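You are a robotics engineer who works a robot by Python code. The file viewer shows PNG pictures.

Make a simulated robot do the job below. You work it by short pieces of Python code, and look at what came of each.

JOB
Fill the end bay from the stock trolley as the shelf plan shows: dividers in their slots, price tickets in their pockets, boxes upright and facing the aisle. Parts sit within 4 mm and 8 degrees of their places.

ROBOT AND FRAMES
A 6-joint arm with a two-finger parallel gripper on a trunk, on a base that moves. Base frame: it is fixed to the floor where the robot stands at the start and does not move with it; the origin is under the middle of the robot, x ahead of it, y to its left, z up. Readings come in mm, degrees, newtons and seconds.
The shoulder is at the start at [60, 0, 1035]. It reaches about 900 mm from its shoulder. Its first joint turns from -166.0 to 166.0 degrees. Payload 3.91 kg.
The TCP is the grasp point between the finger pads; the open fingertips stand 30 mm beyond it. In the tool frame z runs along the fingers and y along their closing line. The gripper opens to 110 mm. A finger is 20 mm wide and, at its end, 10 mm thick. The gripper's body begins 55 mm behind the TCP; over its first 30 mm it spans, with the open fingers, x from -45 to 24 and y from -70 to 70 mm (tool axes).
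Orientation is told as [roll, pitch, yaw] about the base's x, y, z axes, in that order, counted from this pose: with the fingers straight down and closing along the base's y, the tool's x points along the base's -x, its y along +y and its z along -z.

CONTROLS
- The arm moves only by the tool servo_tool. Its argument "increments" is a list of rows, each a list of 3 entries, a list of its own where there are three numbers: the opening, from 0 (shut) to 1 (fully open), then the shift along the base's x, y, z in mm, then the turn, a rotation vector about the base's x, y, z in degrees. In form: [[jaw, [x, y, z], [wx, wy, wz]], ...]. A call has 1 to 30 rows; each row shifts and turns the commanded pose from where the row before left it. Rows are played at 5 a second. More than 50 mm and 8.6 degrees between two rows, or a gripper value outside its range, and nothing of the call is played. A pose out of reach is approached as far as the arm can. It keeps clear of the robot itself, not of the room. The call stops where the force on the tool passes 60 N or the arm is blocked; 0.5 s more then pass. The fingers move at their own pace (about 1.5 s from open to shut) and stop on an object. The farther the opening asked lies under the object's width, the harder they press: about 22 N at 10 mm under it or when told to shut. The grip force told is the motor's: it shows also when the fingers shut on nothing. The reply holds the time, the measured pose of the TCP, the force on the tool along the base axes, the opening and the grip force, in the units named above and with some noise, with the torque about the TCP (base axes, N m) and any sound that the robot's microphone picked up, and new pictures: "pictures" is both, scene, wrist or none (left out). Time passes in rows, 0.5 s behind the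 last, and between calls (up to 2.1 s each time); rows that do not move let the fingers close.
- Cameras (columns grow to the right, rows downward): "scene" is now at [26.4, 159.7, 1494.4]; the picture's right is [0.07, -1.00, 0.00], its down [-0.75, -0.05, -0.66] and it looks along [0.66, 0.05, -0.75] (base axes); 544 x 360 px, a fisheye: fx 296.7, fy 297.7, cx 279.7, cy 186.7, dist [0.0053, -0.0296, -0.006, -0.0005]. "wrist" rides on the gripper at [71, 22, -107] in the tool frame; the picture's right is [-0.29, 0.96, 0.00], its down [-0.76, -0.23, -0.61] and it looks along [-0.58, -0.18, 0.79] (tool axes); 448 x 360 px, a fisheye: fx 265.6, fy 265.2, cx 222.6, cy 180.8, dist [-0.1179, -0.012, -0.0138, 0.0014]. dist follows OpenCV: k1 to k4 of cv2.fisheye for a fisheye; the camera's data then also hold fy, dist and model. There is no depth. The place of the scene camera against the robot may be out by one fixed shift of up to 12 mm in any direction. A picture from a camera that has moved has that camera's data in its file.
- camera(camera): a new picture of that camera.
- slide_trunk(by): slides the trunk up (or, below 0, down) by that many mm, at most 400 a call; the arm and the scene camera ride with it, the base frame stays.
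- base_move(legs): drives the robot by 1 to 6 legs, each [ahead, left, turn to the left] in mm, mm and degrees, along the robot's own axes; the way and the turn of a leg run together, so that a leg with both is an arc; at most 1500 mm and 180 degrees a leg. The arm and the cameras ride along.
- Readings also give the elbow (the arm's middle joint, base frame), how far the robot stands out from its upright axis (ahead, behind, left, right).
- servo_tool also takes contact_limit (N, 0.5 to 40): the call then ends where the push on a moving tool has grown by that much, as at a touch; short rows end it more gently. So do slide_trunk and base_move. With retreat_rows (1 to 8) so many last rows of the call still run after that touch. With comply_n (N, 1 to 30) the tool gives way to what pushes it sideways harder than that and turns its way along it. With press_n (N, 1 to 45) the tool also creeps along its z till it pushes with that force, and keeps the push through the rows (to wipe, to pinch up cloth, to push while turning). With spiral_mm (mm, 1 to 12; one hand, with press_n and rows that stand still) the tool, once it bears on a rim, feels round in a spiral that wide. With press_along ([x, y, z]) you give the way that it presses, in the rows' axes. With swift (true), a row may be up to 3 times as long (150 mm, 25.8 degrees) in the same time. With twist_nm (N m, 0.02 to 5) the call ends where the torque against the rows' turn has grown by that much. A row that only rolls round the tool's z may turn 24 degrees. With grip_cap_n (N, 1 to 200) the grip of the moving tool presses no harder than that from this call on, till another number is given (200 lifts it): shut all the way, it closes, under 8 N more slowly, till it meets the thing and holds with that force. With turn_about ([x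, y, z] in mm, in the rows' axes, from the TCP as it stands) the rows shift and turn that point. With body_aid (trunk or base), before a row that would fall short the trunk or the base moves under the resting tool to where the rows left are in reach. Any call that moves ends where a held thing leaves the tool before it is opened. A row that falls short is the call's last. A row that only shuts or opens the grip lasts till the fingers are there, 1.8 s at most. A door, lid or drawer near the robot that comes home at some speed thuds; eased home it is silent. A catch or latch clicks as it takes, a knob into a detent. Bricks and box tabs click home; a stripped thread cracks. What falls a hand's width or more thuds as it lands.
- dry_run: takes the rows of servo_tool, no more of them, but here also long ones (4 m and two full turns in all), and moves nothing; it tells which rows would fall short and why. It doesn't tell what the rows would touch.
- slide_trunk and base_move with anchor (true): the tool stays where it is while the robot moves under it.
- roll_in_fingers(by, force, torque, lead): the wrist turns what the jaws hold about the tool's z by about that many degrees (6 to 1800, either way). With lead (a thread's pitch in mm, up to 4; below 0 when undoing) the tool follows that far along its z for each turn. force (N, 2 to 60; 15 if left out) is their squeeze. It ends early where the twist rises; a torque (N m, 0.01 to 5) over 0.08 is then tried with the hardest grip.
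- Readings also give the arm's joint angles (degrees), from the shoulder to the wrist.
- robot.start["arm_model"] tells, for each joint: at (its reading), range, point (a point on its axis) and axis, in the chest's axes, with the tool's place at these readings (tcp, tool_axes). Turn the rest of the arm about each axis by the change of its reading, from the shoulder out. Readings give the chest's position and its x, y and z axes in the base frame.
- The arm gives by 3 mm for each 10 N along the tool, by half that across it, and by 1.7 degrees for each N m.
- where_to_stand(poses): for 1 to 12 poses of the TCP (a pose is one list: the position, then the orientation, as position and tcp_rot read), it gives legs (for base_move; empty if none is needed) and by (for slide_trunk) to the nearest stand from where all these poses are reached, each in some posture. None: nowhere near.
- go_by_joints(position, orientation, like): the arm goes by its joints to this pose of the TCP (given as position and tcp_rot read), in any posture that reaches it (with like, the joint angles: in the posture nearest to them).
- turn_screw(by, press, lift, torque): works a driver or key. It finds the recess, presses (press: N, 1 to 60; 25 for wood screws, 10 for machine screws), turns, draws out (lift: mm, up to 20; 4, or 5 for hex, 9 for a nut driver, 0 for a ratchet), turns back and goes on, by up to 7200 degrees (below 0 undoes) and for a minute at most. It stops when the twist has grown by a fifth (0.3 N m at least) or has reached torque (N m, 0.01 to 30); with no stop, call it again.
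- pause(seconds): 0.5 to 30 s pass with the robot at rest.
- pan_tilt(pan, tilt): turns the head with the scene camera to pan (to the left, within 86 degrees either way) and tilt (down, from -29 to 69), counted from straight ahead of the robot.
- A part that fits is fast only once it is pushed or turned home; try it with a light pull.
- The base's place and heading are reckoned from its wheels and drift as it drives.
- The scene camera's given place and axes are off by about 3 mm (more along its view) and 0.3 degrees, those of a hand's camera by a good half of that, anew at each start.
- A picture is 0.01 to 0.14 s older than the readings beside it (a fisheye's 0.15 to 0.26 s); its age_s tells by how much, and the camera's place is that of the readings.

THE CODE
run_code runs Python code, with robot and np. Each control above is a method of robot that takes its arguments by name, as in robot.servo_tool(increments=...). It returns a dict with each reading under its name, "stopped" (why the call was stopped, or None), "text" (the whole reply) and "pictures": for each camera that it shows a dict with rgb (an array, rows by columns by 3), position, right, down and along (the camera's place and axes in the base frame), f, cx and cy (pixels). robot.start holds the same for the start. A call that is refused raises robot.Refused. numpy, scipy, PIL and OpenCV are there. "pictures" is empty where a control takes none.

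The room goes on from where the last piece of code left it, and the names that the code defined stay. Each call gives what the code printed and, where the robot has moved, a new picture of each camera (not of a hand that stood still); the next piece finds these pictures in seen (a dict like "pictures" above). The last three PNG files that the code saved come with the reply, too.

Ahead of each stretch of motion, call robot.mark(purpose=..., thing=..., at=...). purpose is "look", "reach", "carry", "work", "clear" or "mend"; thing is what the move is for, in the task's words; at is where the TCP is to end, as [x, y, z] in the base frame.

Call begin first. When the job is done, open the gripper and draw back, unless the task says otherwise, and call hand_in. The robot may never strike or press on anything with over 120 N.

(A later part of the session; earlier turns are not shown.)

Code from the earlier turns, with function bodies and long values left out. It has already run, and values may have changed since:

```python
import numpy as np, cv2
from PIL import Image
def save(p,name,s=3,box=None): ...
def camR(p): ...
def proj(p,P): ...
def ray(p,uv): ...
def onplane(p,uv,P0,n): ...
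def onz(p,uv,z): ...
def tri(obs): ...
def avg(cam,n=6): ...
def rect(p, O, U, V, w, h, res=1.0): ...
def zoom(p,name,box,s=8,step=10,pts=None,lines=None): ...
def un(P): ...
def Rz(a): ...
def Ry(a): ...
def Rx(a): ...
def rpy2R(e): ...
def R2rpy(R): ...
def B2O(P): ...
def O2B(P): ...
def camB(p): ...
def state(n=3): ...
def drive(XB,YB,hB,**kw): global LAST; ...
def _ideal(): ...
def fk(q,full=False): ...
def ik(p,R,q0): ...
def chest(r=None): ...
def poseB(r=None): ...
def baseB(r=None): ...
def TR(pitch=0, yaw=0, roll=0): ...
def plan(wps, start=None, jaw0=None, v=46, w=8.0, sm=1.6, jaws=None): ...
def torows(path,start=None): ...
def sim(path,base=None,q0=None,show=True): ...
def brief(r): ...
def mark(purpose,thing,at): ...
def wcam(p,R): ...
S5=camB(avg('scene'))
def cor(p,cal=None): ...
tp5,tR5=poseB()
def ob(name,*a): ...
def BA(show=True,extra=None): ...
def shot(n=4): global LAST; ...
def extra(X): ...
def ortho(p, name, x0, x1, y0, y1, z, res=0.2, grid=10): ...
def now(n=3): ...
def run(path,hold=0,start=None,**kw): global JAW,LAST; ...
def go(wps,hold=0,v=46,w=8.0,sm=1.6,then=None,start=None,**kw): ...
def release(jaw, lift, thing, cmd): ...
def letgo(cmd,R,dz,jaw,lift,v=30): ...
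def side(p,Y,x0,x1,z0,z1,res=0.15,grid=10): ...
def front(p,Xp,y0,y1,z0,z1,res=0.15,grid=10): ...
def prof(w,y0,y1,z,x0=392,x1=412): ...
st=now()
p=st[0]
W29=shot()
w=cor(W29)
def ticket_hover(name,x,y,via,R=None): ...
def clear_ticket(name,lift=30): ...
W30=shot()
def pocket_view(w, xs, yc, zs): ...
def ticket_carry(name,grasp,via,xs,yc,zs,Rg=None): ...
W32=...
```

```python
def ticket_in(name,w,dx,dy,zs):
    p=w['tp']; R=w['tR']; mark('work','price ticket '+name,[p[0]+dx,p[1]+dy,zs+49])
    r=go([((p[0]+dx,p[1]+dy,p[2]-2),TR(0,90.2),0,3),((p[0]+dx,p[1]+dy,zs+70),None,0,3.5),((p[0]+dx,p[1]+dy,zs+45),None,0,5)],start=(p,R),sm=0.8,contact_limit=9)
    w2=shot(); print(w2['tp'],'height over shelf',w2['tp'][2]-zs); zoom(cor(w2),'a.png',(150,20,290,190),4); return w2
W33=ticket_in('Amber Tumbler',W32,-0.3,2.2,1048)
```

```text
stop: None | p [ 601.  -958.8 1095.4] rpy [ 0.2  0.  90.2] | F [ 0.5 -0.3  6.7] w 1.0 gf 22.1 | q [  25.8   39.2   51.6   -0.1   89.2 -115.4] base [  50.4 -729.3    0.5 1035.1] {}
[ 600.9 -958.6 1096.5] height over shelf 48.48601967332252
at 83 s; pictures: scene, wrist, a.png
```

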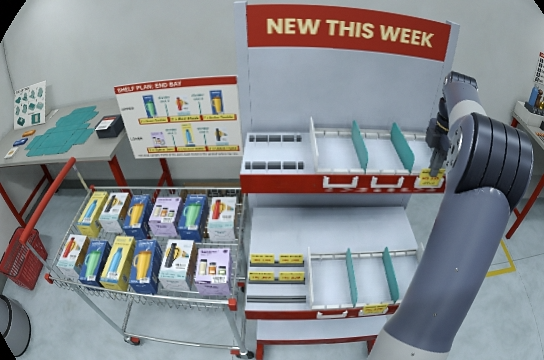

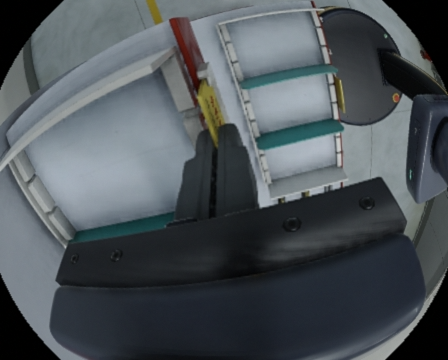

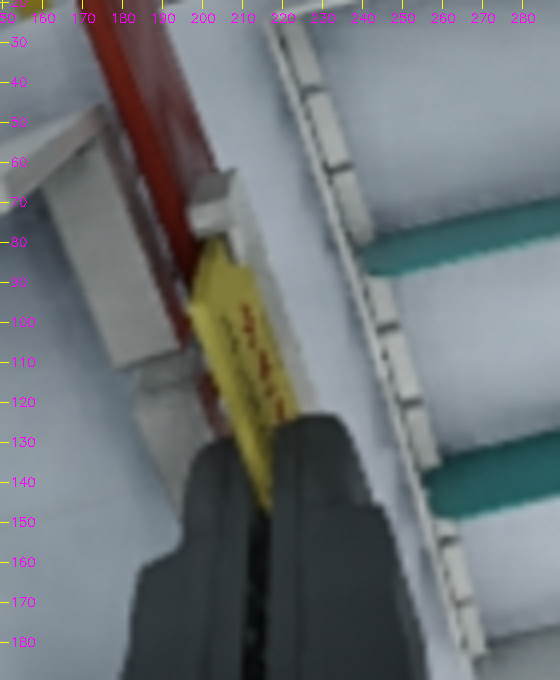

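```python
def clear_ticket(name,lift=32,pressed=0):
    st=now(); mark('clear','price ticket '+name,st[0]+[0,0,lift])
    return letgo(st[0]-[0,0,pressed],st[1],pressed,0.14,lift)
clear_ticket('Amber Tumbler',32,3)
W34=ticket_hover('Black Flask',502.3,-525.4,[((560,-940,1135),None,0.16),((500,-850,1090),None,0.16),((502,-540,860),TR(0,90.2),0.16)])
```

```text
stop: None | p [ 601.2 -958.6 1127.9] rpy [ 0.2 -0.1 90.2] | F [ 0.1 -0.6  0. ] w 15.0 gf 0.0 | q [  25.8   38.9   46.5    0.    94.7 -115.4] base [  50.4 -729.3    0.5 1034.9] {}
stop: None | p [ 500.4 -525.6  831.3] rpy [ 0.2  0.1 90.2] | F [-0.3 -0.3  0.5] w 16.8 gf 0.1 | q [-26.7  45.9  92.9   0.   41.2 -62.9] base [  50.4 -729.3    0.5 1035. ] {}
[ 500.2 -524.2  830.9] [ 0.2  0.2 90.2]
at 88 s; pictures: scene, wrist, a.png
```

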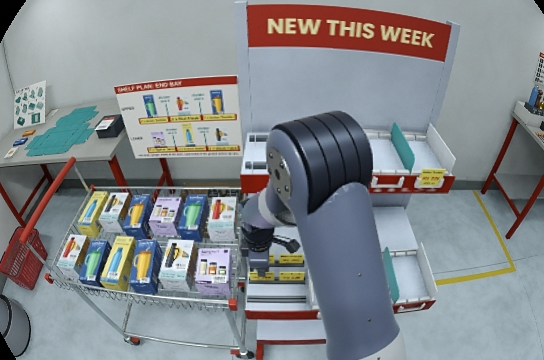

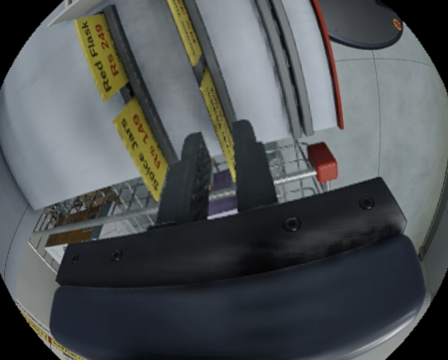

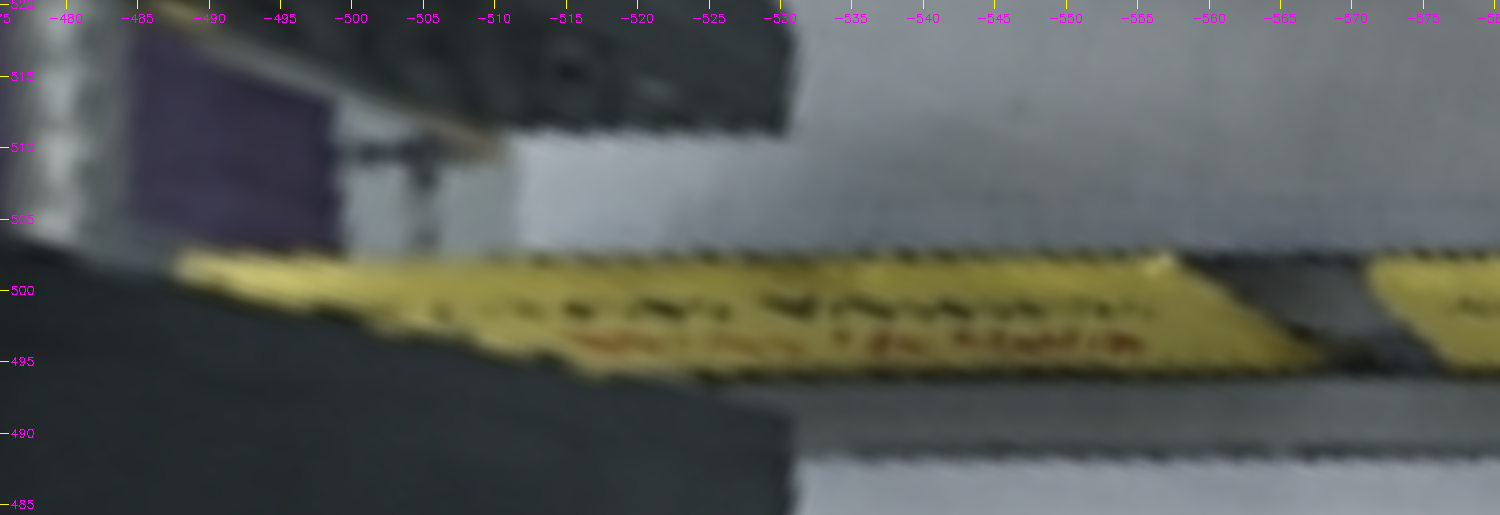

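```python
W35=ticket_carry('Black Flask',(501.3,-522.6,809),[((501.3,-522.6,835),None,0,20),((490,-530,884),None),((410,-880,884),None),((400,-945,865),None)],403.3,-959.8,738)
```

```text
stop: None | p [ 503.  -524.1  810.8] rpy [ 0.2  0.1 90.2] | F [-0.1 -0.1  1. ] w 1.0 gf 22.2 | q [-26.7  49.   92.4   0.   38.7 -62.8] base [  50.4 -729.3    0.5 1035. ] {}
every row is in reach
stop: None | p [ 399.2 -957.5  816.6] rpy [ 0.1 -0.4 90.2] | F [-0.1  0.1 -0.4] w 1.0 gf 21.6 | q [  39.4   42.1  106.5    0.5   31.7 -129.4] base [  50.4 -729.3    0.5 1036.4] {}
[ 401.1 -958.8  818.1] [ 0.  -0.4 90.1]
at 94 s; pictures: scene, wrist, b.png
```

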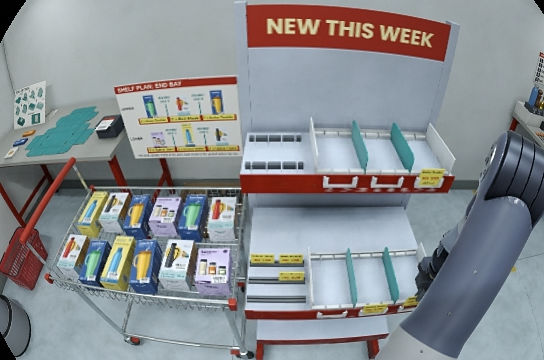

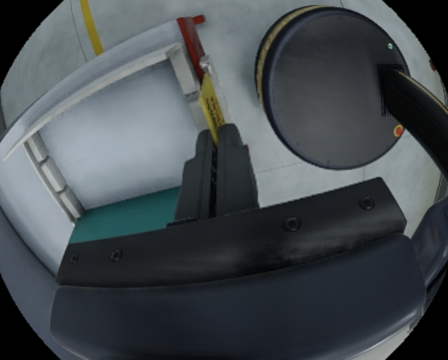

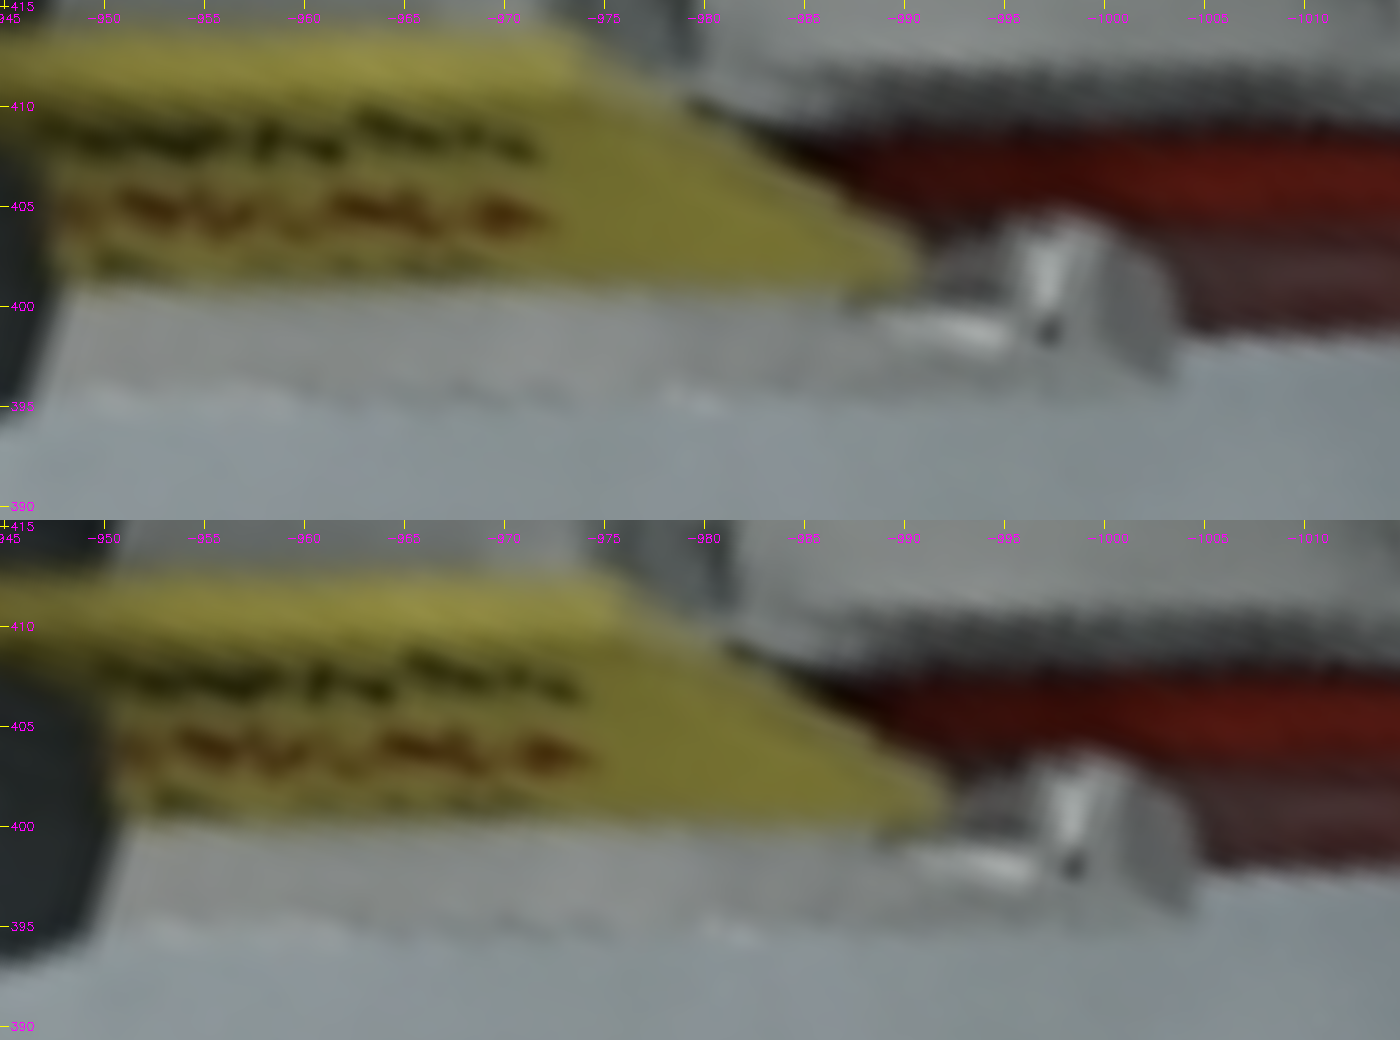

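```python
W36=ticket_in('Black Flask',W35,1.7,-1.3,738)
```

```text
stop: stopped in row 10: the force on the tool changed by as much as was asked; the commanded pose now lies on the row's line, as far along as the tool got | p [ 399.8 -960.2  787.8] rpy [-0.5  0.4 90.1] | F [ 0.6 -2.3  3.7] w 1.0 gf 21.7 | q [  39.2   46.8  106.4    0.1   26.2 -128.8] base [  50.4 -729.3    0.5 1036.4] {}
[ 401.2 -959.3  786.6] height over shelf 48.55691954308486
at 97 s; pictures: scene, wrist, a.png
```

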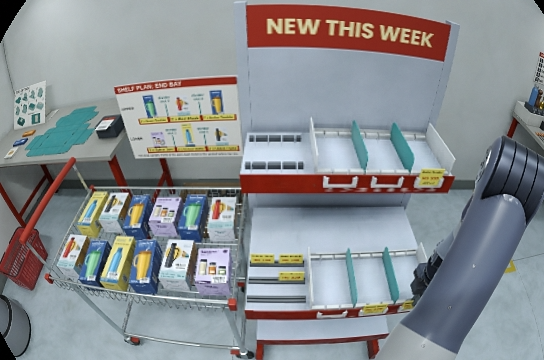

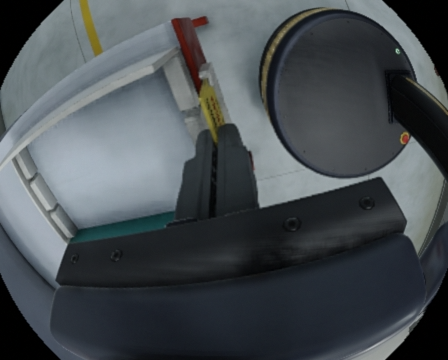

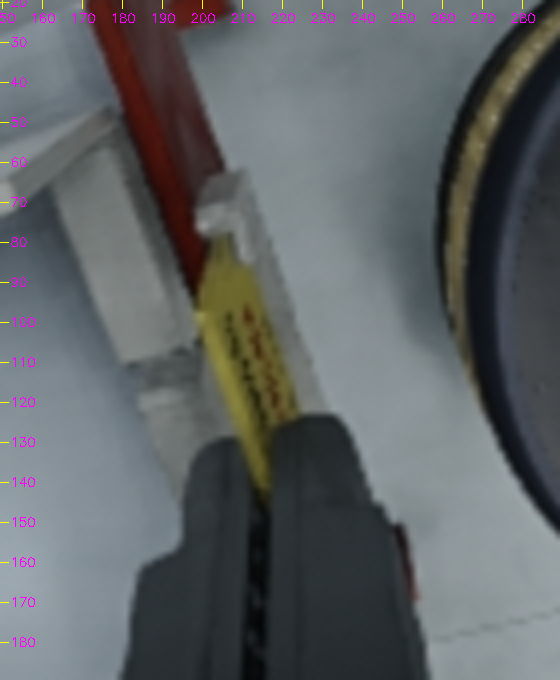

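```python
clear_ticket('Black Flask',32,0.5)
W37=ticket_hover('Green Tumbler',502.3,-608.7,[((408,-945,850),None,0.16),((502.3,-615,850),TR(0,90.2),0.16)])
```

```text
stop: None | p [ 401.1 -959.7  820.3] rpy [-0.1  0.  90.2] | F [ 0.2 -0.1  1.5] w 14.9 gf 0.0 | q [  39.1   41.7  106.5    0.1   31.7 -128.9] base [  50.4 -729.3    0.5 1036.4] {}
stop: None | p [ 502.5 -607.4  830.4] rpy [ 0.1  0.3 90.2] | F [0.2 0.4 0.3] w 17.2 gf 0.1 | q [-16.4  43.6  98.7  -0.2  37.8 -73.1] base [  50.4 -729.3    0.5 1035.8] {}
[ 503.  -606.7  829.9] [ 0.1  0.3 90.1]
at 101 s; pictures: scene, wrist, a.png
```

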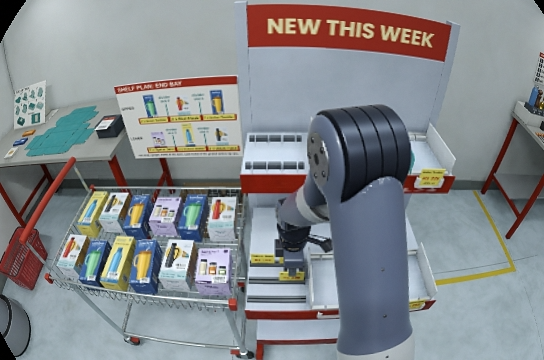

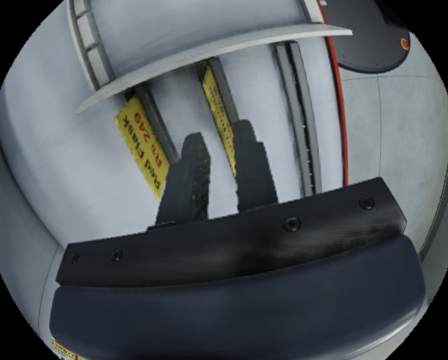

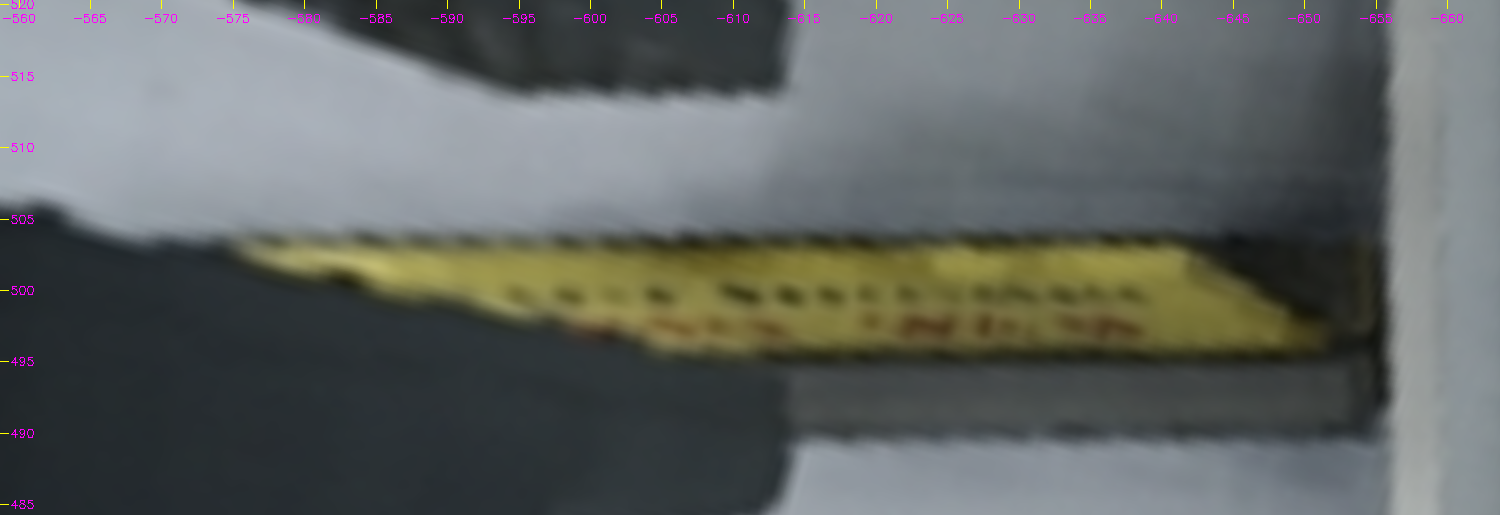

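```python
W38=ticket_carry('Green Tumbler',(502.5,-607,808),[((502.5,-607,835),None,0,20),((502,-610,885),None),((505,-680,1070),None),((565,-715,1165),None)],603.0,-719.8,1048)
```

```text
stop: None | p [ 502. -609.  809.] rpy [-0.1 -0.3 90.2] | F [-0.1 -0.2 -0.6] w 1.1 gf 21.2 | q [-16.1  46.3  99.1   0.4  34.4 -73.8] base [  50.4 -729.3    0.5 1035.8] {}
every row is in reach
stop: None | p [ 600.4 -721.  1127. ] rpy [ 0.  -0.3 90.2] | F [ 0.1 -0.4  0.4] w 1.1 gf 21.8 | q [ -0.1  29.7  60.8   0.3  89.3 -89.5] base [  50.4 -729.3    0.5 1035.8] {}
[ 601.2 -720.1 1128. ] [-0.1 -0.3 90.2]
at 106 s; pictures: scene, wrist, b.png
```

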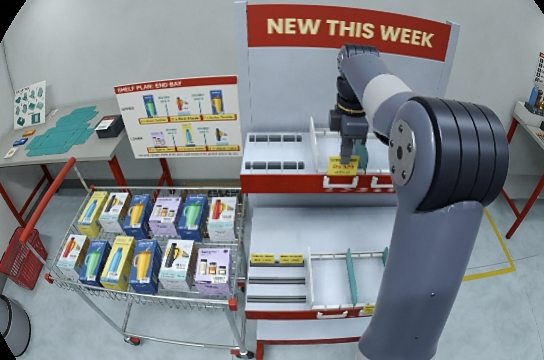

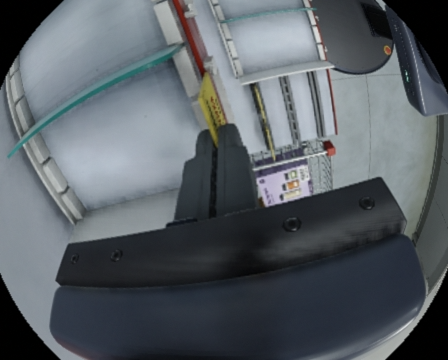

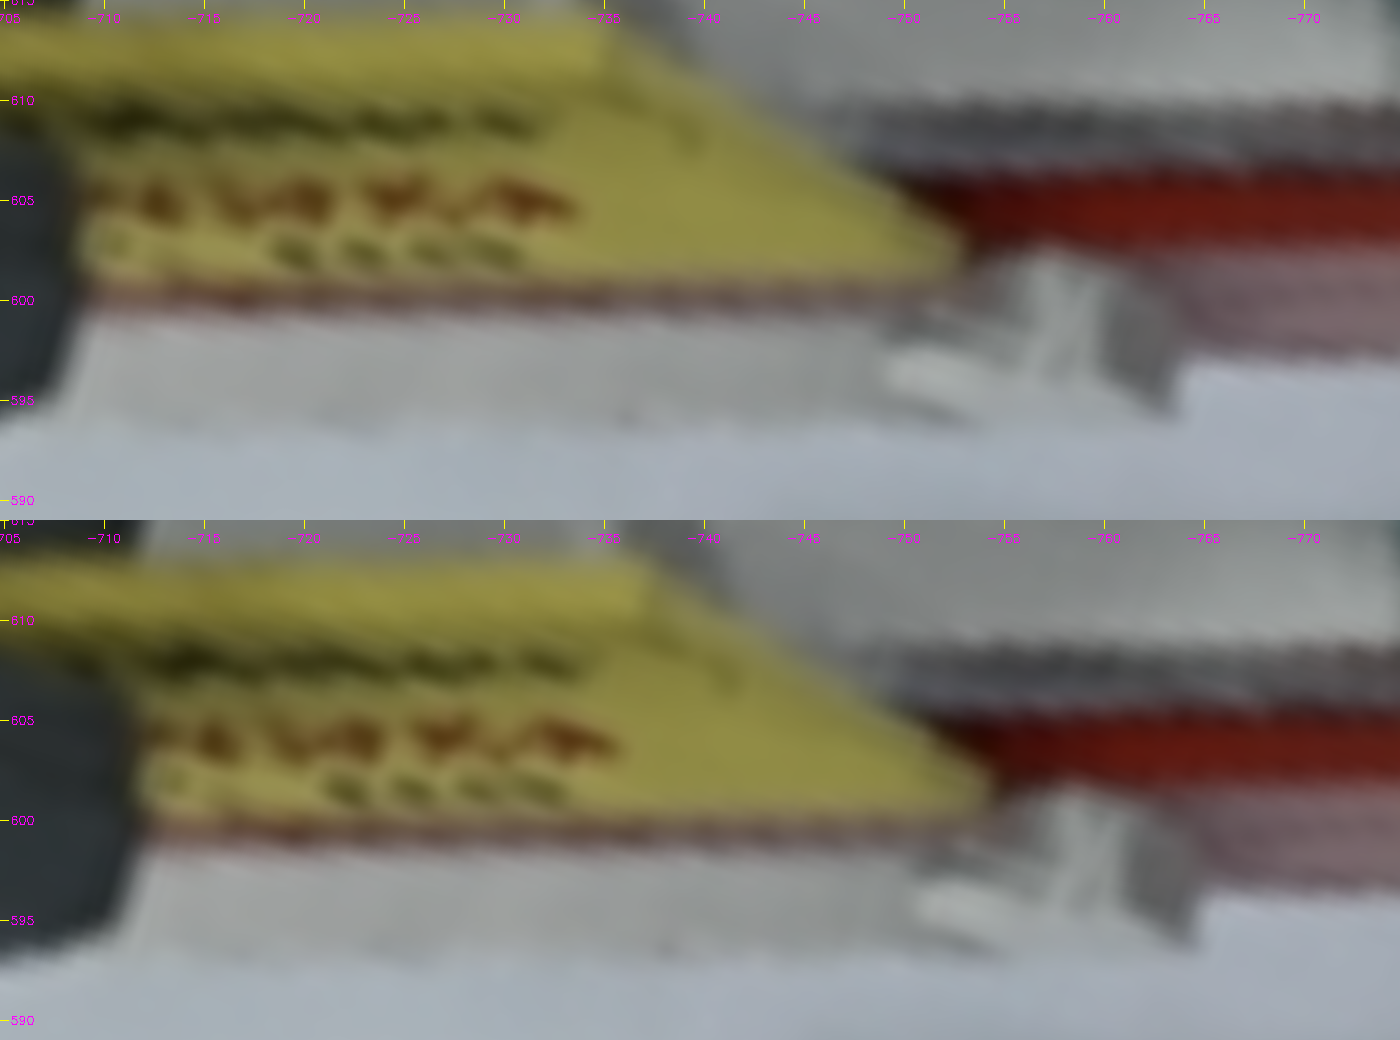

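```python
W39=ticket_in('Green Tumbler',W38,-0.8,0.8,1048)
S39=camB(avg('scene')); s=cor(S39); tp,tR=W39['tp'],W39['tR']
# size of the wrist, for the rear row under the upper shelf
L=[(tp+tR@np.array([x,0,-130]),tp+tR@np.array([x,0,-240])) for x in (-40,40)]+[(tp+tR@np.array([-70,0,-z]),tp+tR@np.array([70,0,-z])) for z in (55,120,205)]
zoom(s,'b.png',(315,35,400,190),7,lines=L)
s=cor(S5); L=[(tp5+tR5@np.array([0,y,-130]),tp5+tR5@np.array([0,y,-240])) for y in (-40,40)]+[(tp5+tR5@np.array([0,-70,-z]),tp5+tR5@np.array([0,70,-z])) for z in (55,120,205)]
zoom(s,'c.png',(320,0,450,165),7,lines=L)
```

```text
stop: stopped in row 9: the force on the tool changed by as much as was asked; the commanded pose now lies on the row's line, as far along as the tool got | p [ 600.5 -719.5 1098.5] rpy [-0.1  0.2 90.2] | F [ 1.  -0.3  2.8] w 1.1 gf 22.3 | q [ -0.4  30.2  65.2  -0.2  84.4 -89.1] base [  50.4 -729.3    0.5 1035.8] {}
[ 601.3 -718.2 1096.9] height over shelf 48.91294607670511
at 109 s; pictures: scene, wrist, a.png, b.png, c.png
```

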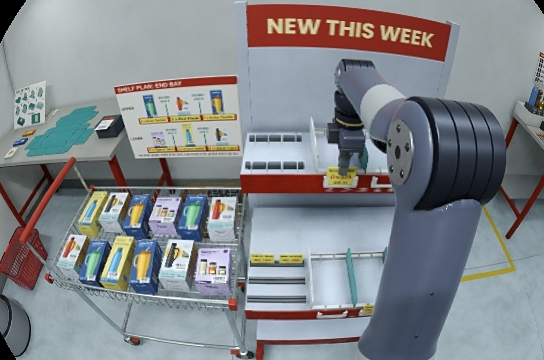

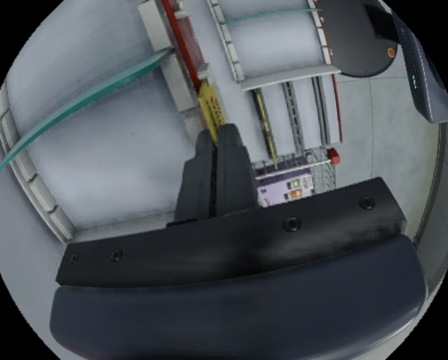

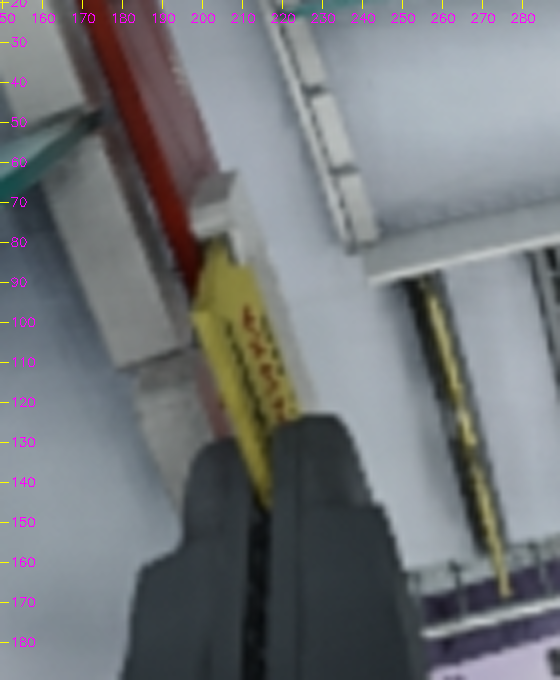

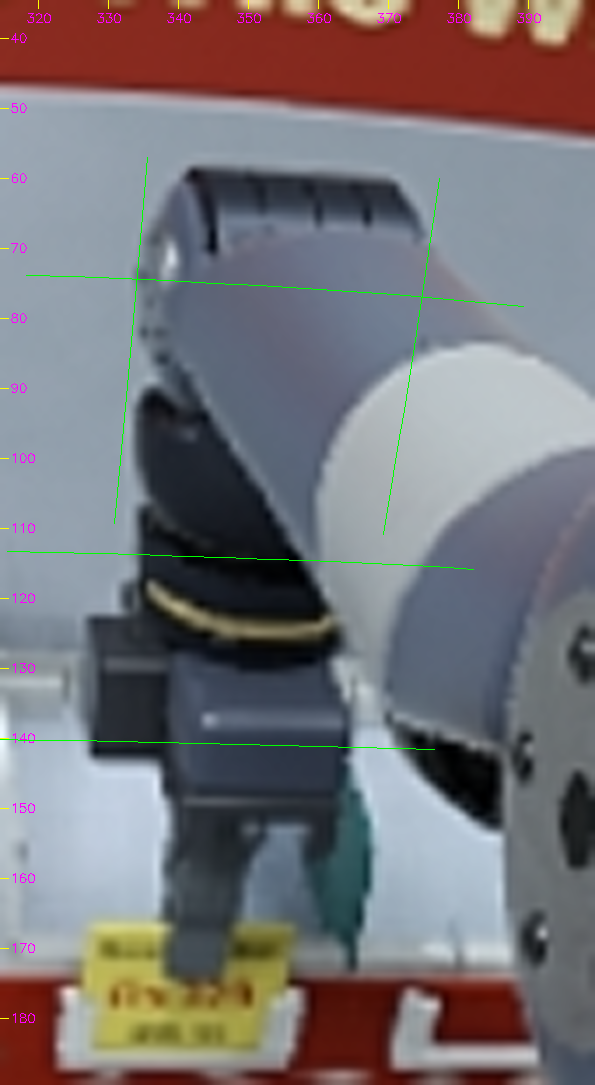

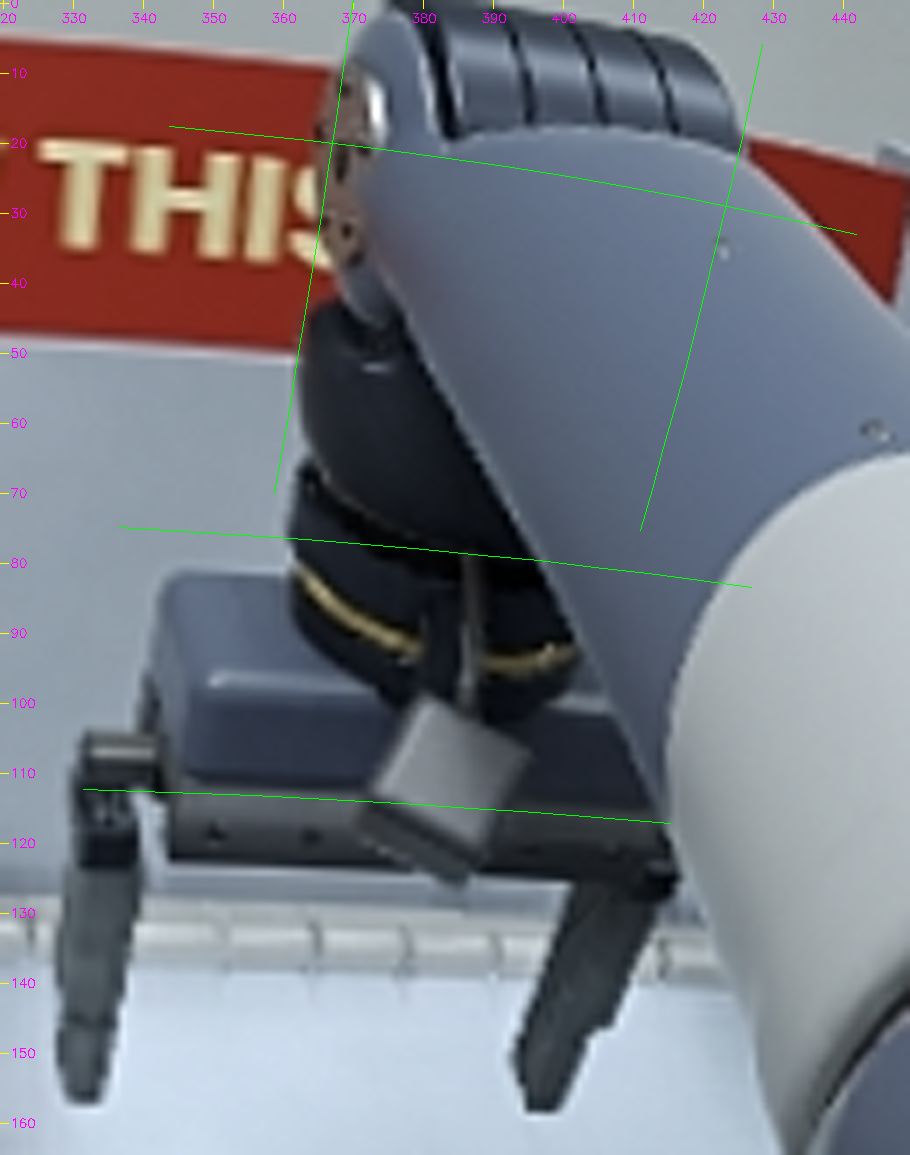

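```python
clear_ticket('Green Tumbler',32,0.5)
RT=Ry(-2.5)@TR(0,90.2)
def ticket_hover2(name,x,y,via):
    mark('reach','price ticket '+name,[x,y,809])
    r=go(via+[((535,y,838),RT,0.16,40),((x,y,832),RT,0.16,18)])
    w=shot(); print(w['tp'],R2rpy(w['tR']))
    ortho(cor(w),'a.png',x-18,x+18,y+50,y-55,793,0.07,grid=5)
    return w
W40=ticket_hover2('Spice Jars',558.4,-524.7,[((560,-705,1135),None,0.16),((500,-665,1090),None,0.16),((500,-540,865),RT,0.16)])
```

```text
stop: None | p [ 599.4 -718.3 1128.9] rpy [-0.1  0.2 90.2] | F [ 0.4  0.8 -0.4] w 15.2 gf 0.2 | q [ -0.5  29.5  60.8  -0.2  89.5 -89.1] base [  50.4 -729.3    0.5 1035.8] {}
stop: None | p [ 558.8 -525.6  830.7] rpy [-2.1 -0.2 90.4] | F [ 0.2 -0.1 -0.3] w 17.1 gf 0.1 | q [-23.9  50.4  83.1  -0.9  44.4 -65.3] base [  50.4 -729.3    0.5 1035.8] {}
[ 558.2 -524.6  830. ] [-2.   0.  90.4]
at 113 s; pictures: scene, wrist, a.png
```

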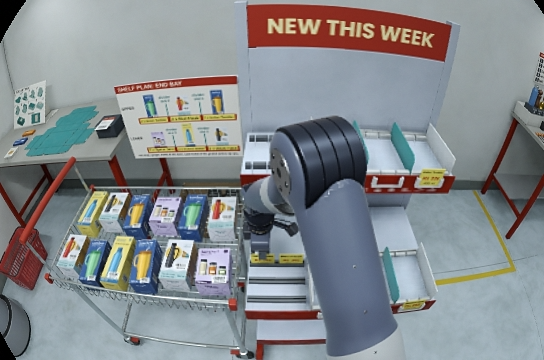

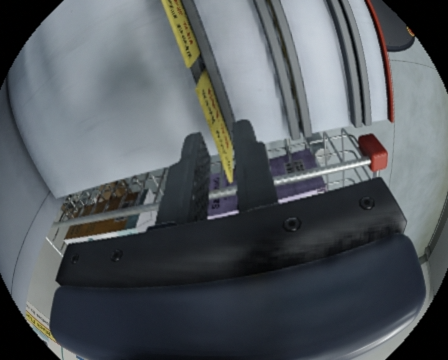

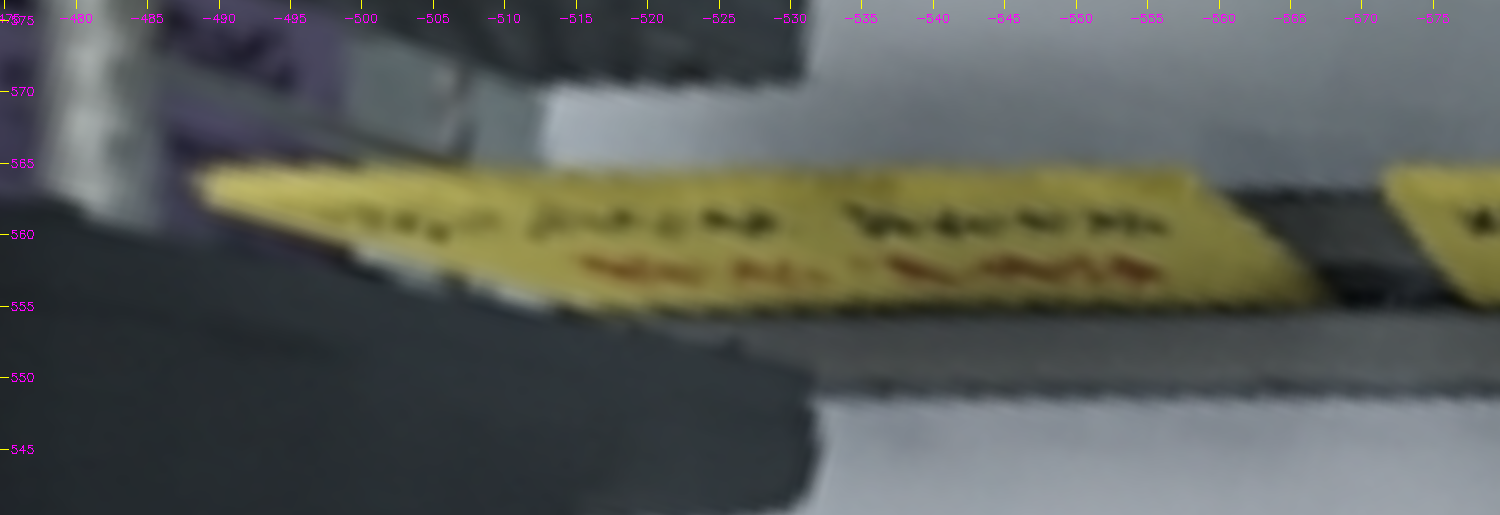

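```python
W41=ticket_carry('Spice Jars',(560.4,-523.4,808.5),[((559.4,-523.4,833),None,0,16),((520,-528,850),None),((465,-560,884),TR(0,90.2)),((405,-705,882),None)],402.7,-719.8,738,Rg=RT)
```

```text
stop: None | p [ 559.8 -523.8  809.9] rpy [-2.1 -0.1 90.3] | F [-2.5  0.6 -0.7] w 1.2 gf 21.9 | q [-24.   53.1  82.7  -1.2  42.1 -64.8] base [  50.3 -729.2    0.5 1035.8] {}
every row is in reach
stop: None | p [ 399.2 -720.5  818.1] rpy [-0.2  0.  90.3] | F [-0.5  0.4  0.3] w 0.9 gf 21.3 | q [ -0.8  36.2 121.7   0.2  21.8 -89.1] base [  50.4 -729.3    0.5 1035.8] {}
[ 400.3 -720.   818.8] [-0.2  0.1 90.3]
at 118 s; pictures: scene, wrist, b.png
```

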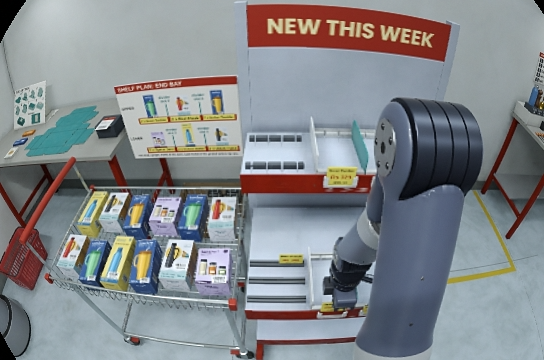

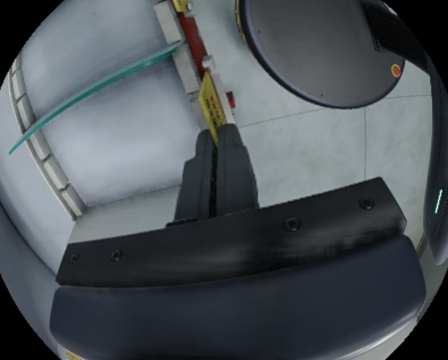

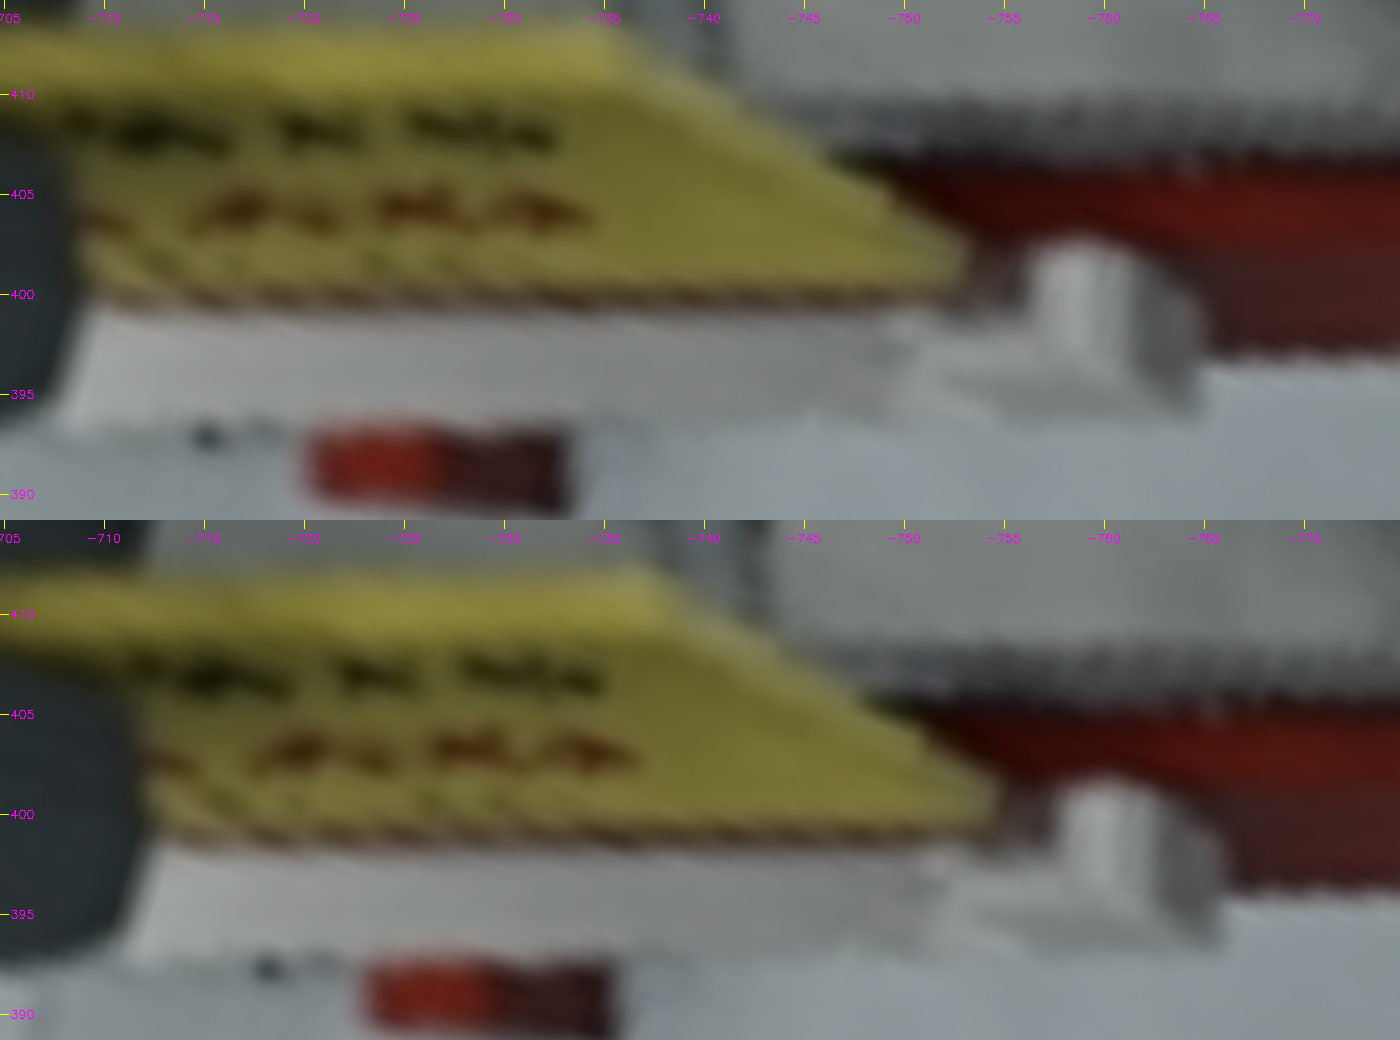

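```python
W42=ticket_in('Spice Jars',W41,0.2,0,738)
```

```text
stop: stopped in row 3: the force on the tool changed by as much as was asked; the commanded pose now lies on the row's line, as far along as the tool got | p [ 400.7 -720.6  816.5] rpy [-0.4 -0.  90.3] | F [ 1.2 -0.9  1.4] w 0.9 gf 22.4 | q [ -0.8  36.5 121.7   0.2  21.4 -89. ] base [  50.4 -729.3    0.5 1035.7] {}
[ 402.7 -719.4  817.3] height over shelf 79.26981877369667
at 119 s; pictures: scene, wrist, a.png
```

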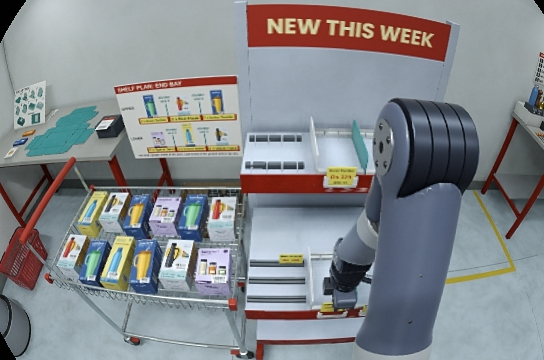

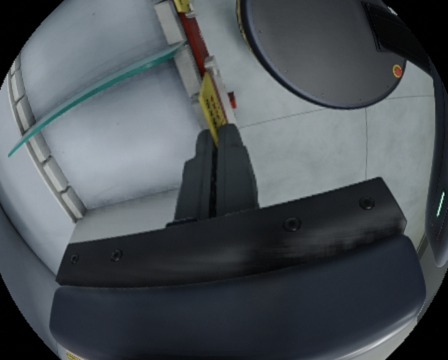

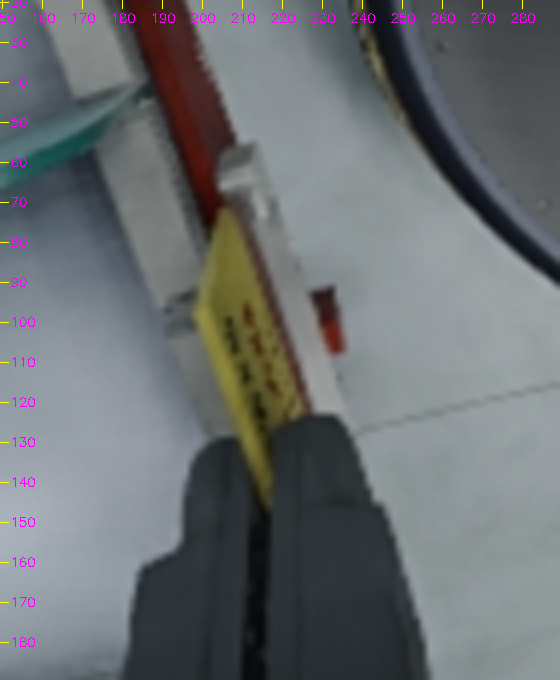

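```python
W42=shot(8); pocket_view(W42,402.7,-719.8,738); print(W42['tp'],R2rpy(W42['tR']))
```

```text
[ 402.7 -719.4  817.3] [-0.5  0.  90.3]
at 119 s; pictures: b.png
```

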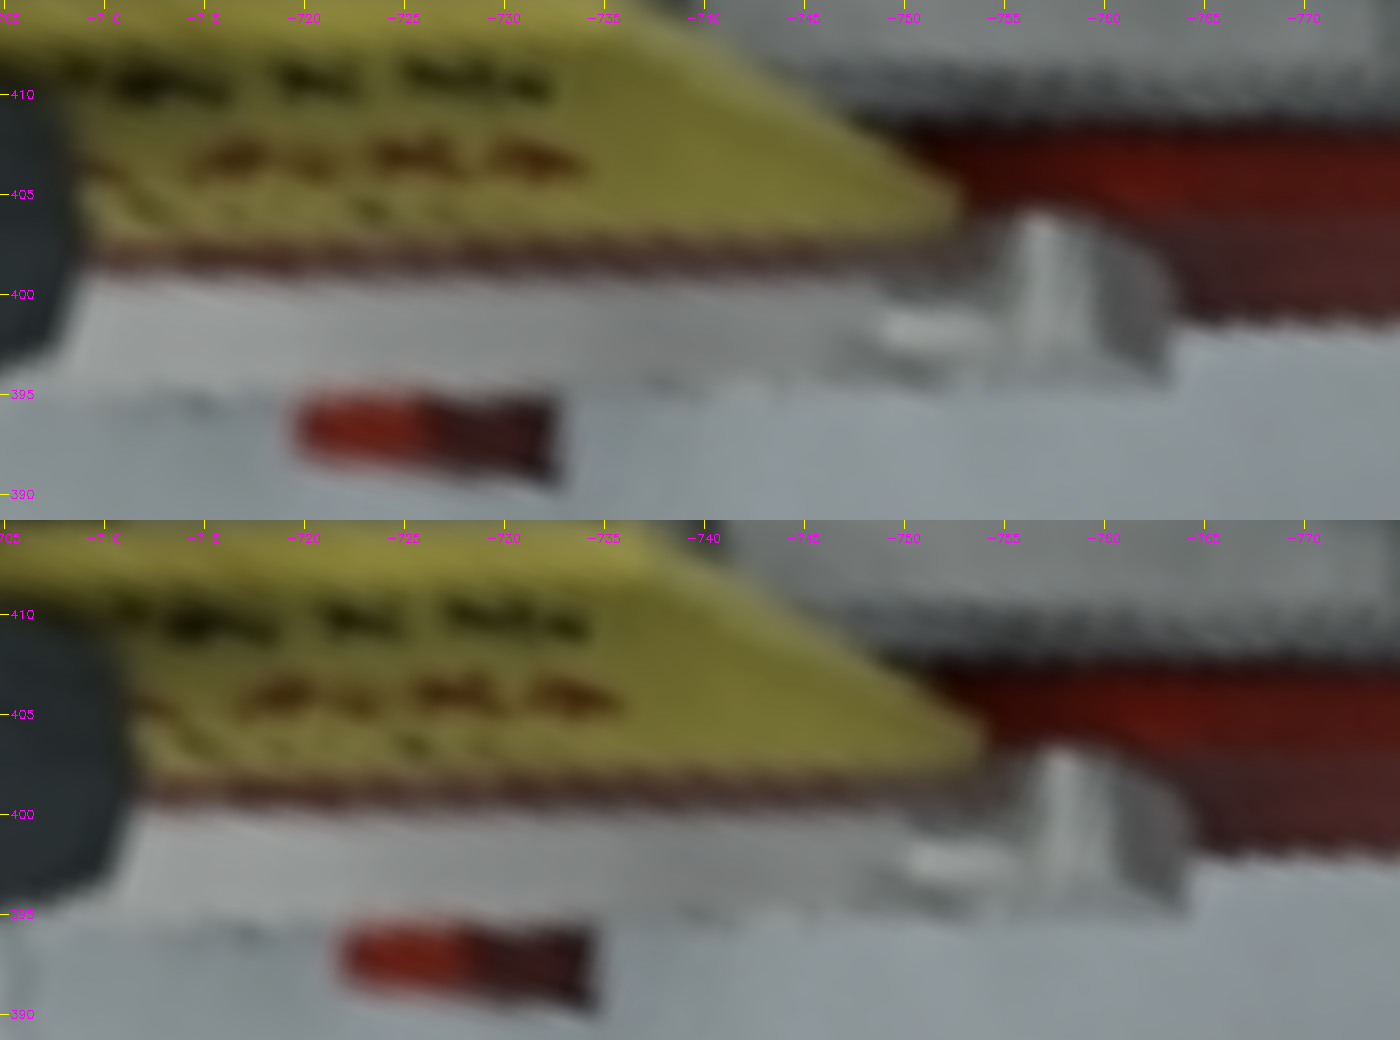

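```python
p,R=W42['tp'],W42['tR']; mark('work','price ticket Spice Jars',[p[0]-1.5,p[1],787])
r=go([(p+[-1.6,0.3,0.3],TR(0.0,90.2),0,2),((p[0]-1.5,p[1]+0.3,808),None,0,3.5),((p[0]-1.5,p[1]+0.3,783),None,0,5)],start=(p,R),sm=0.6,contact_limit=9)
W43=shot(); print(W43['tp']); zoom(cor(W43),'a.png',(150,20,290,190),4)
```

```text
stop: stopped in row 4: the force on the tool changed by as much as was asked; the commanded pose now lies on the row's line, as far along as the tool got | p [ 398.4 -720.9  812.7] rpy [ 0.2  0.1 89.8] | F [ 1.1 -0.8  0.8] w 0.9 gf 21.7 | q [ -0.9  37.4 121.7  -0.2  20.9 -88.2] base [  50.4 -729.3    0.5 1035.7] {}
[ 399.4 -720.2  812. ]
at 120 s; pictures: scene, wrist, a.png
```

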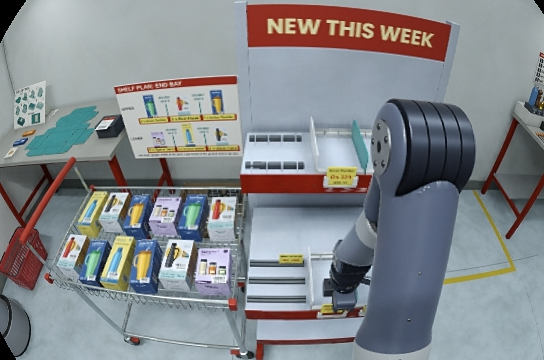

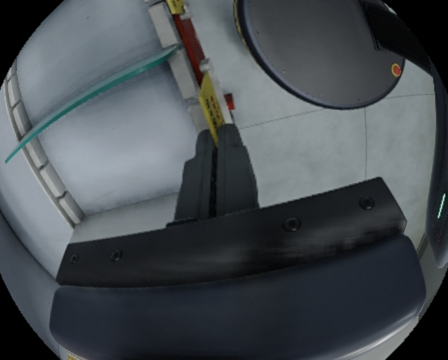

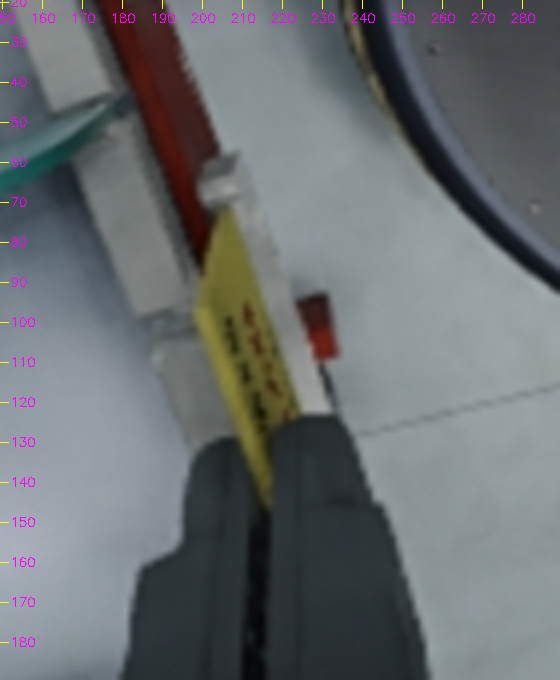

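```python
W43=shot(8); pocket_view(W43,402.7,-719.8,738); print(W43['tp'],R2rpy(W43['tR']))
```

```text
[ 399.4 -720.2  812. ] [ 0.1  0.2 89.7]
at 120 s; pictures: b.png
```

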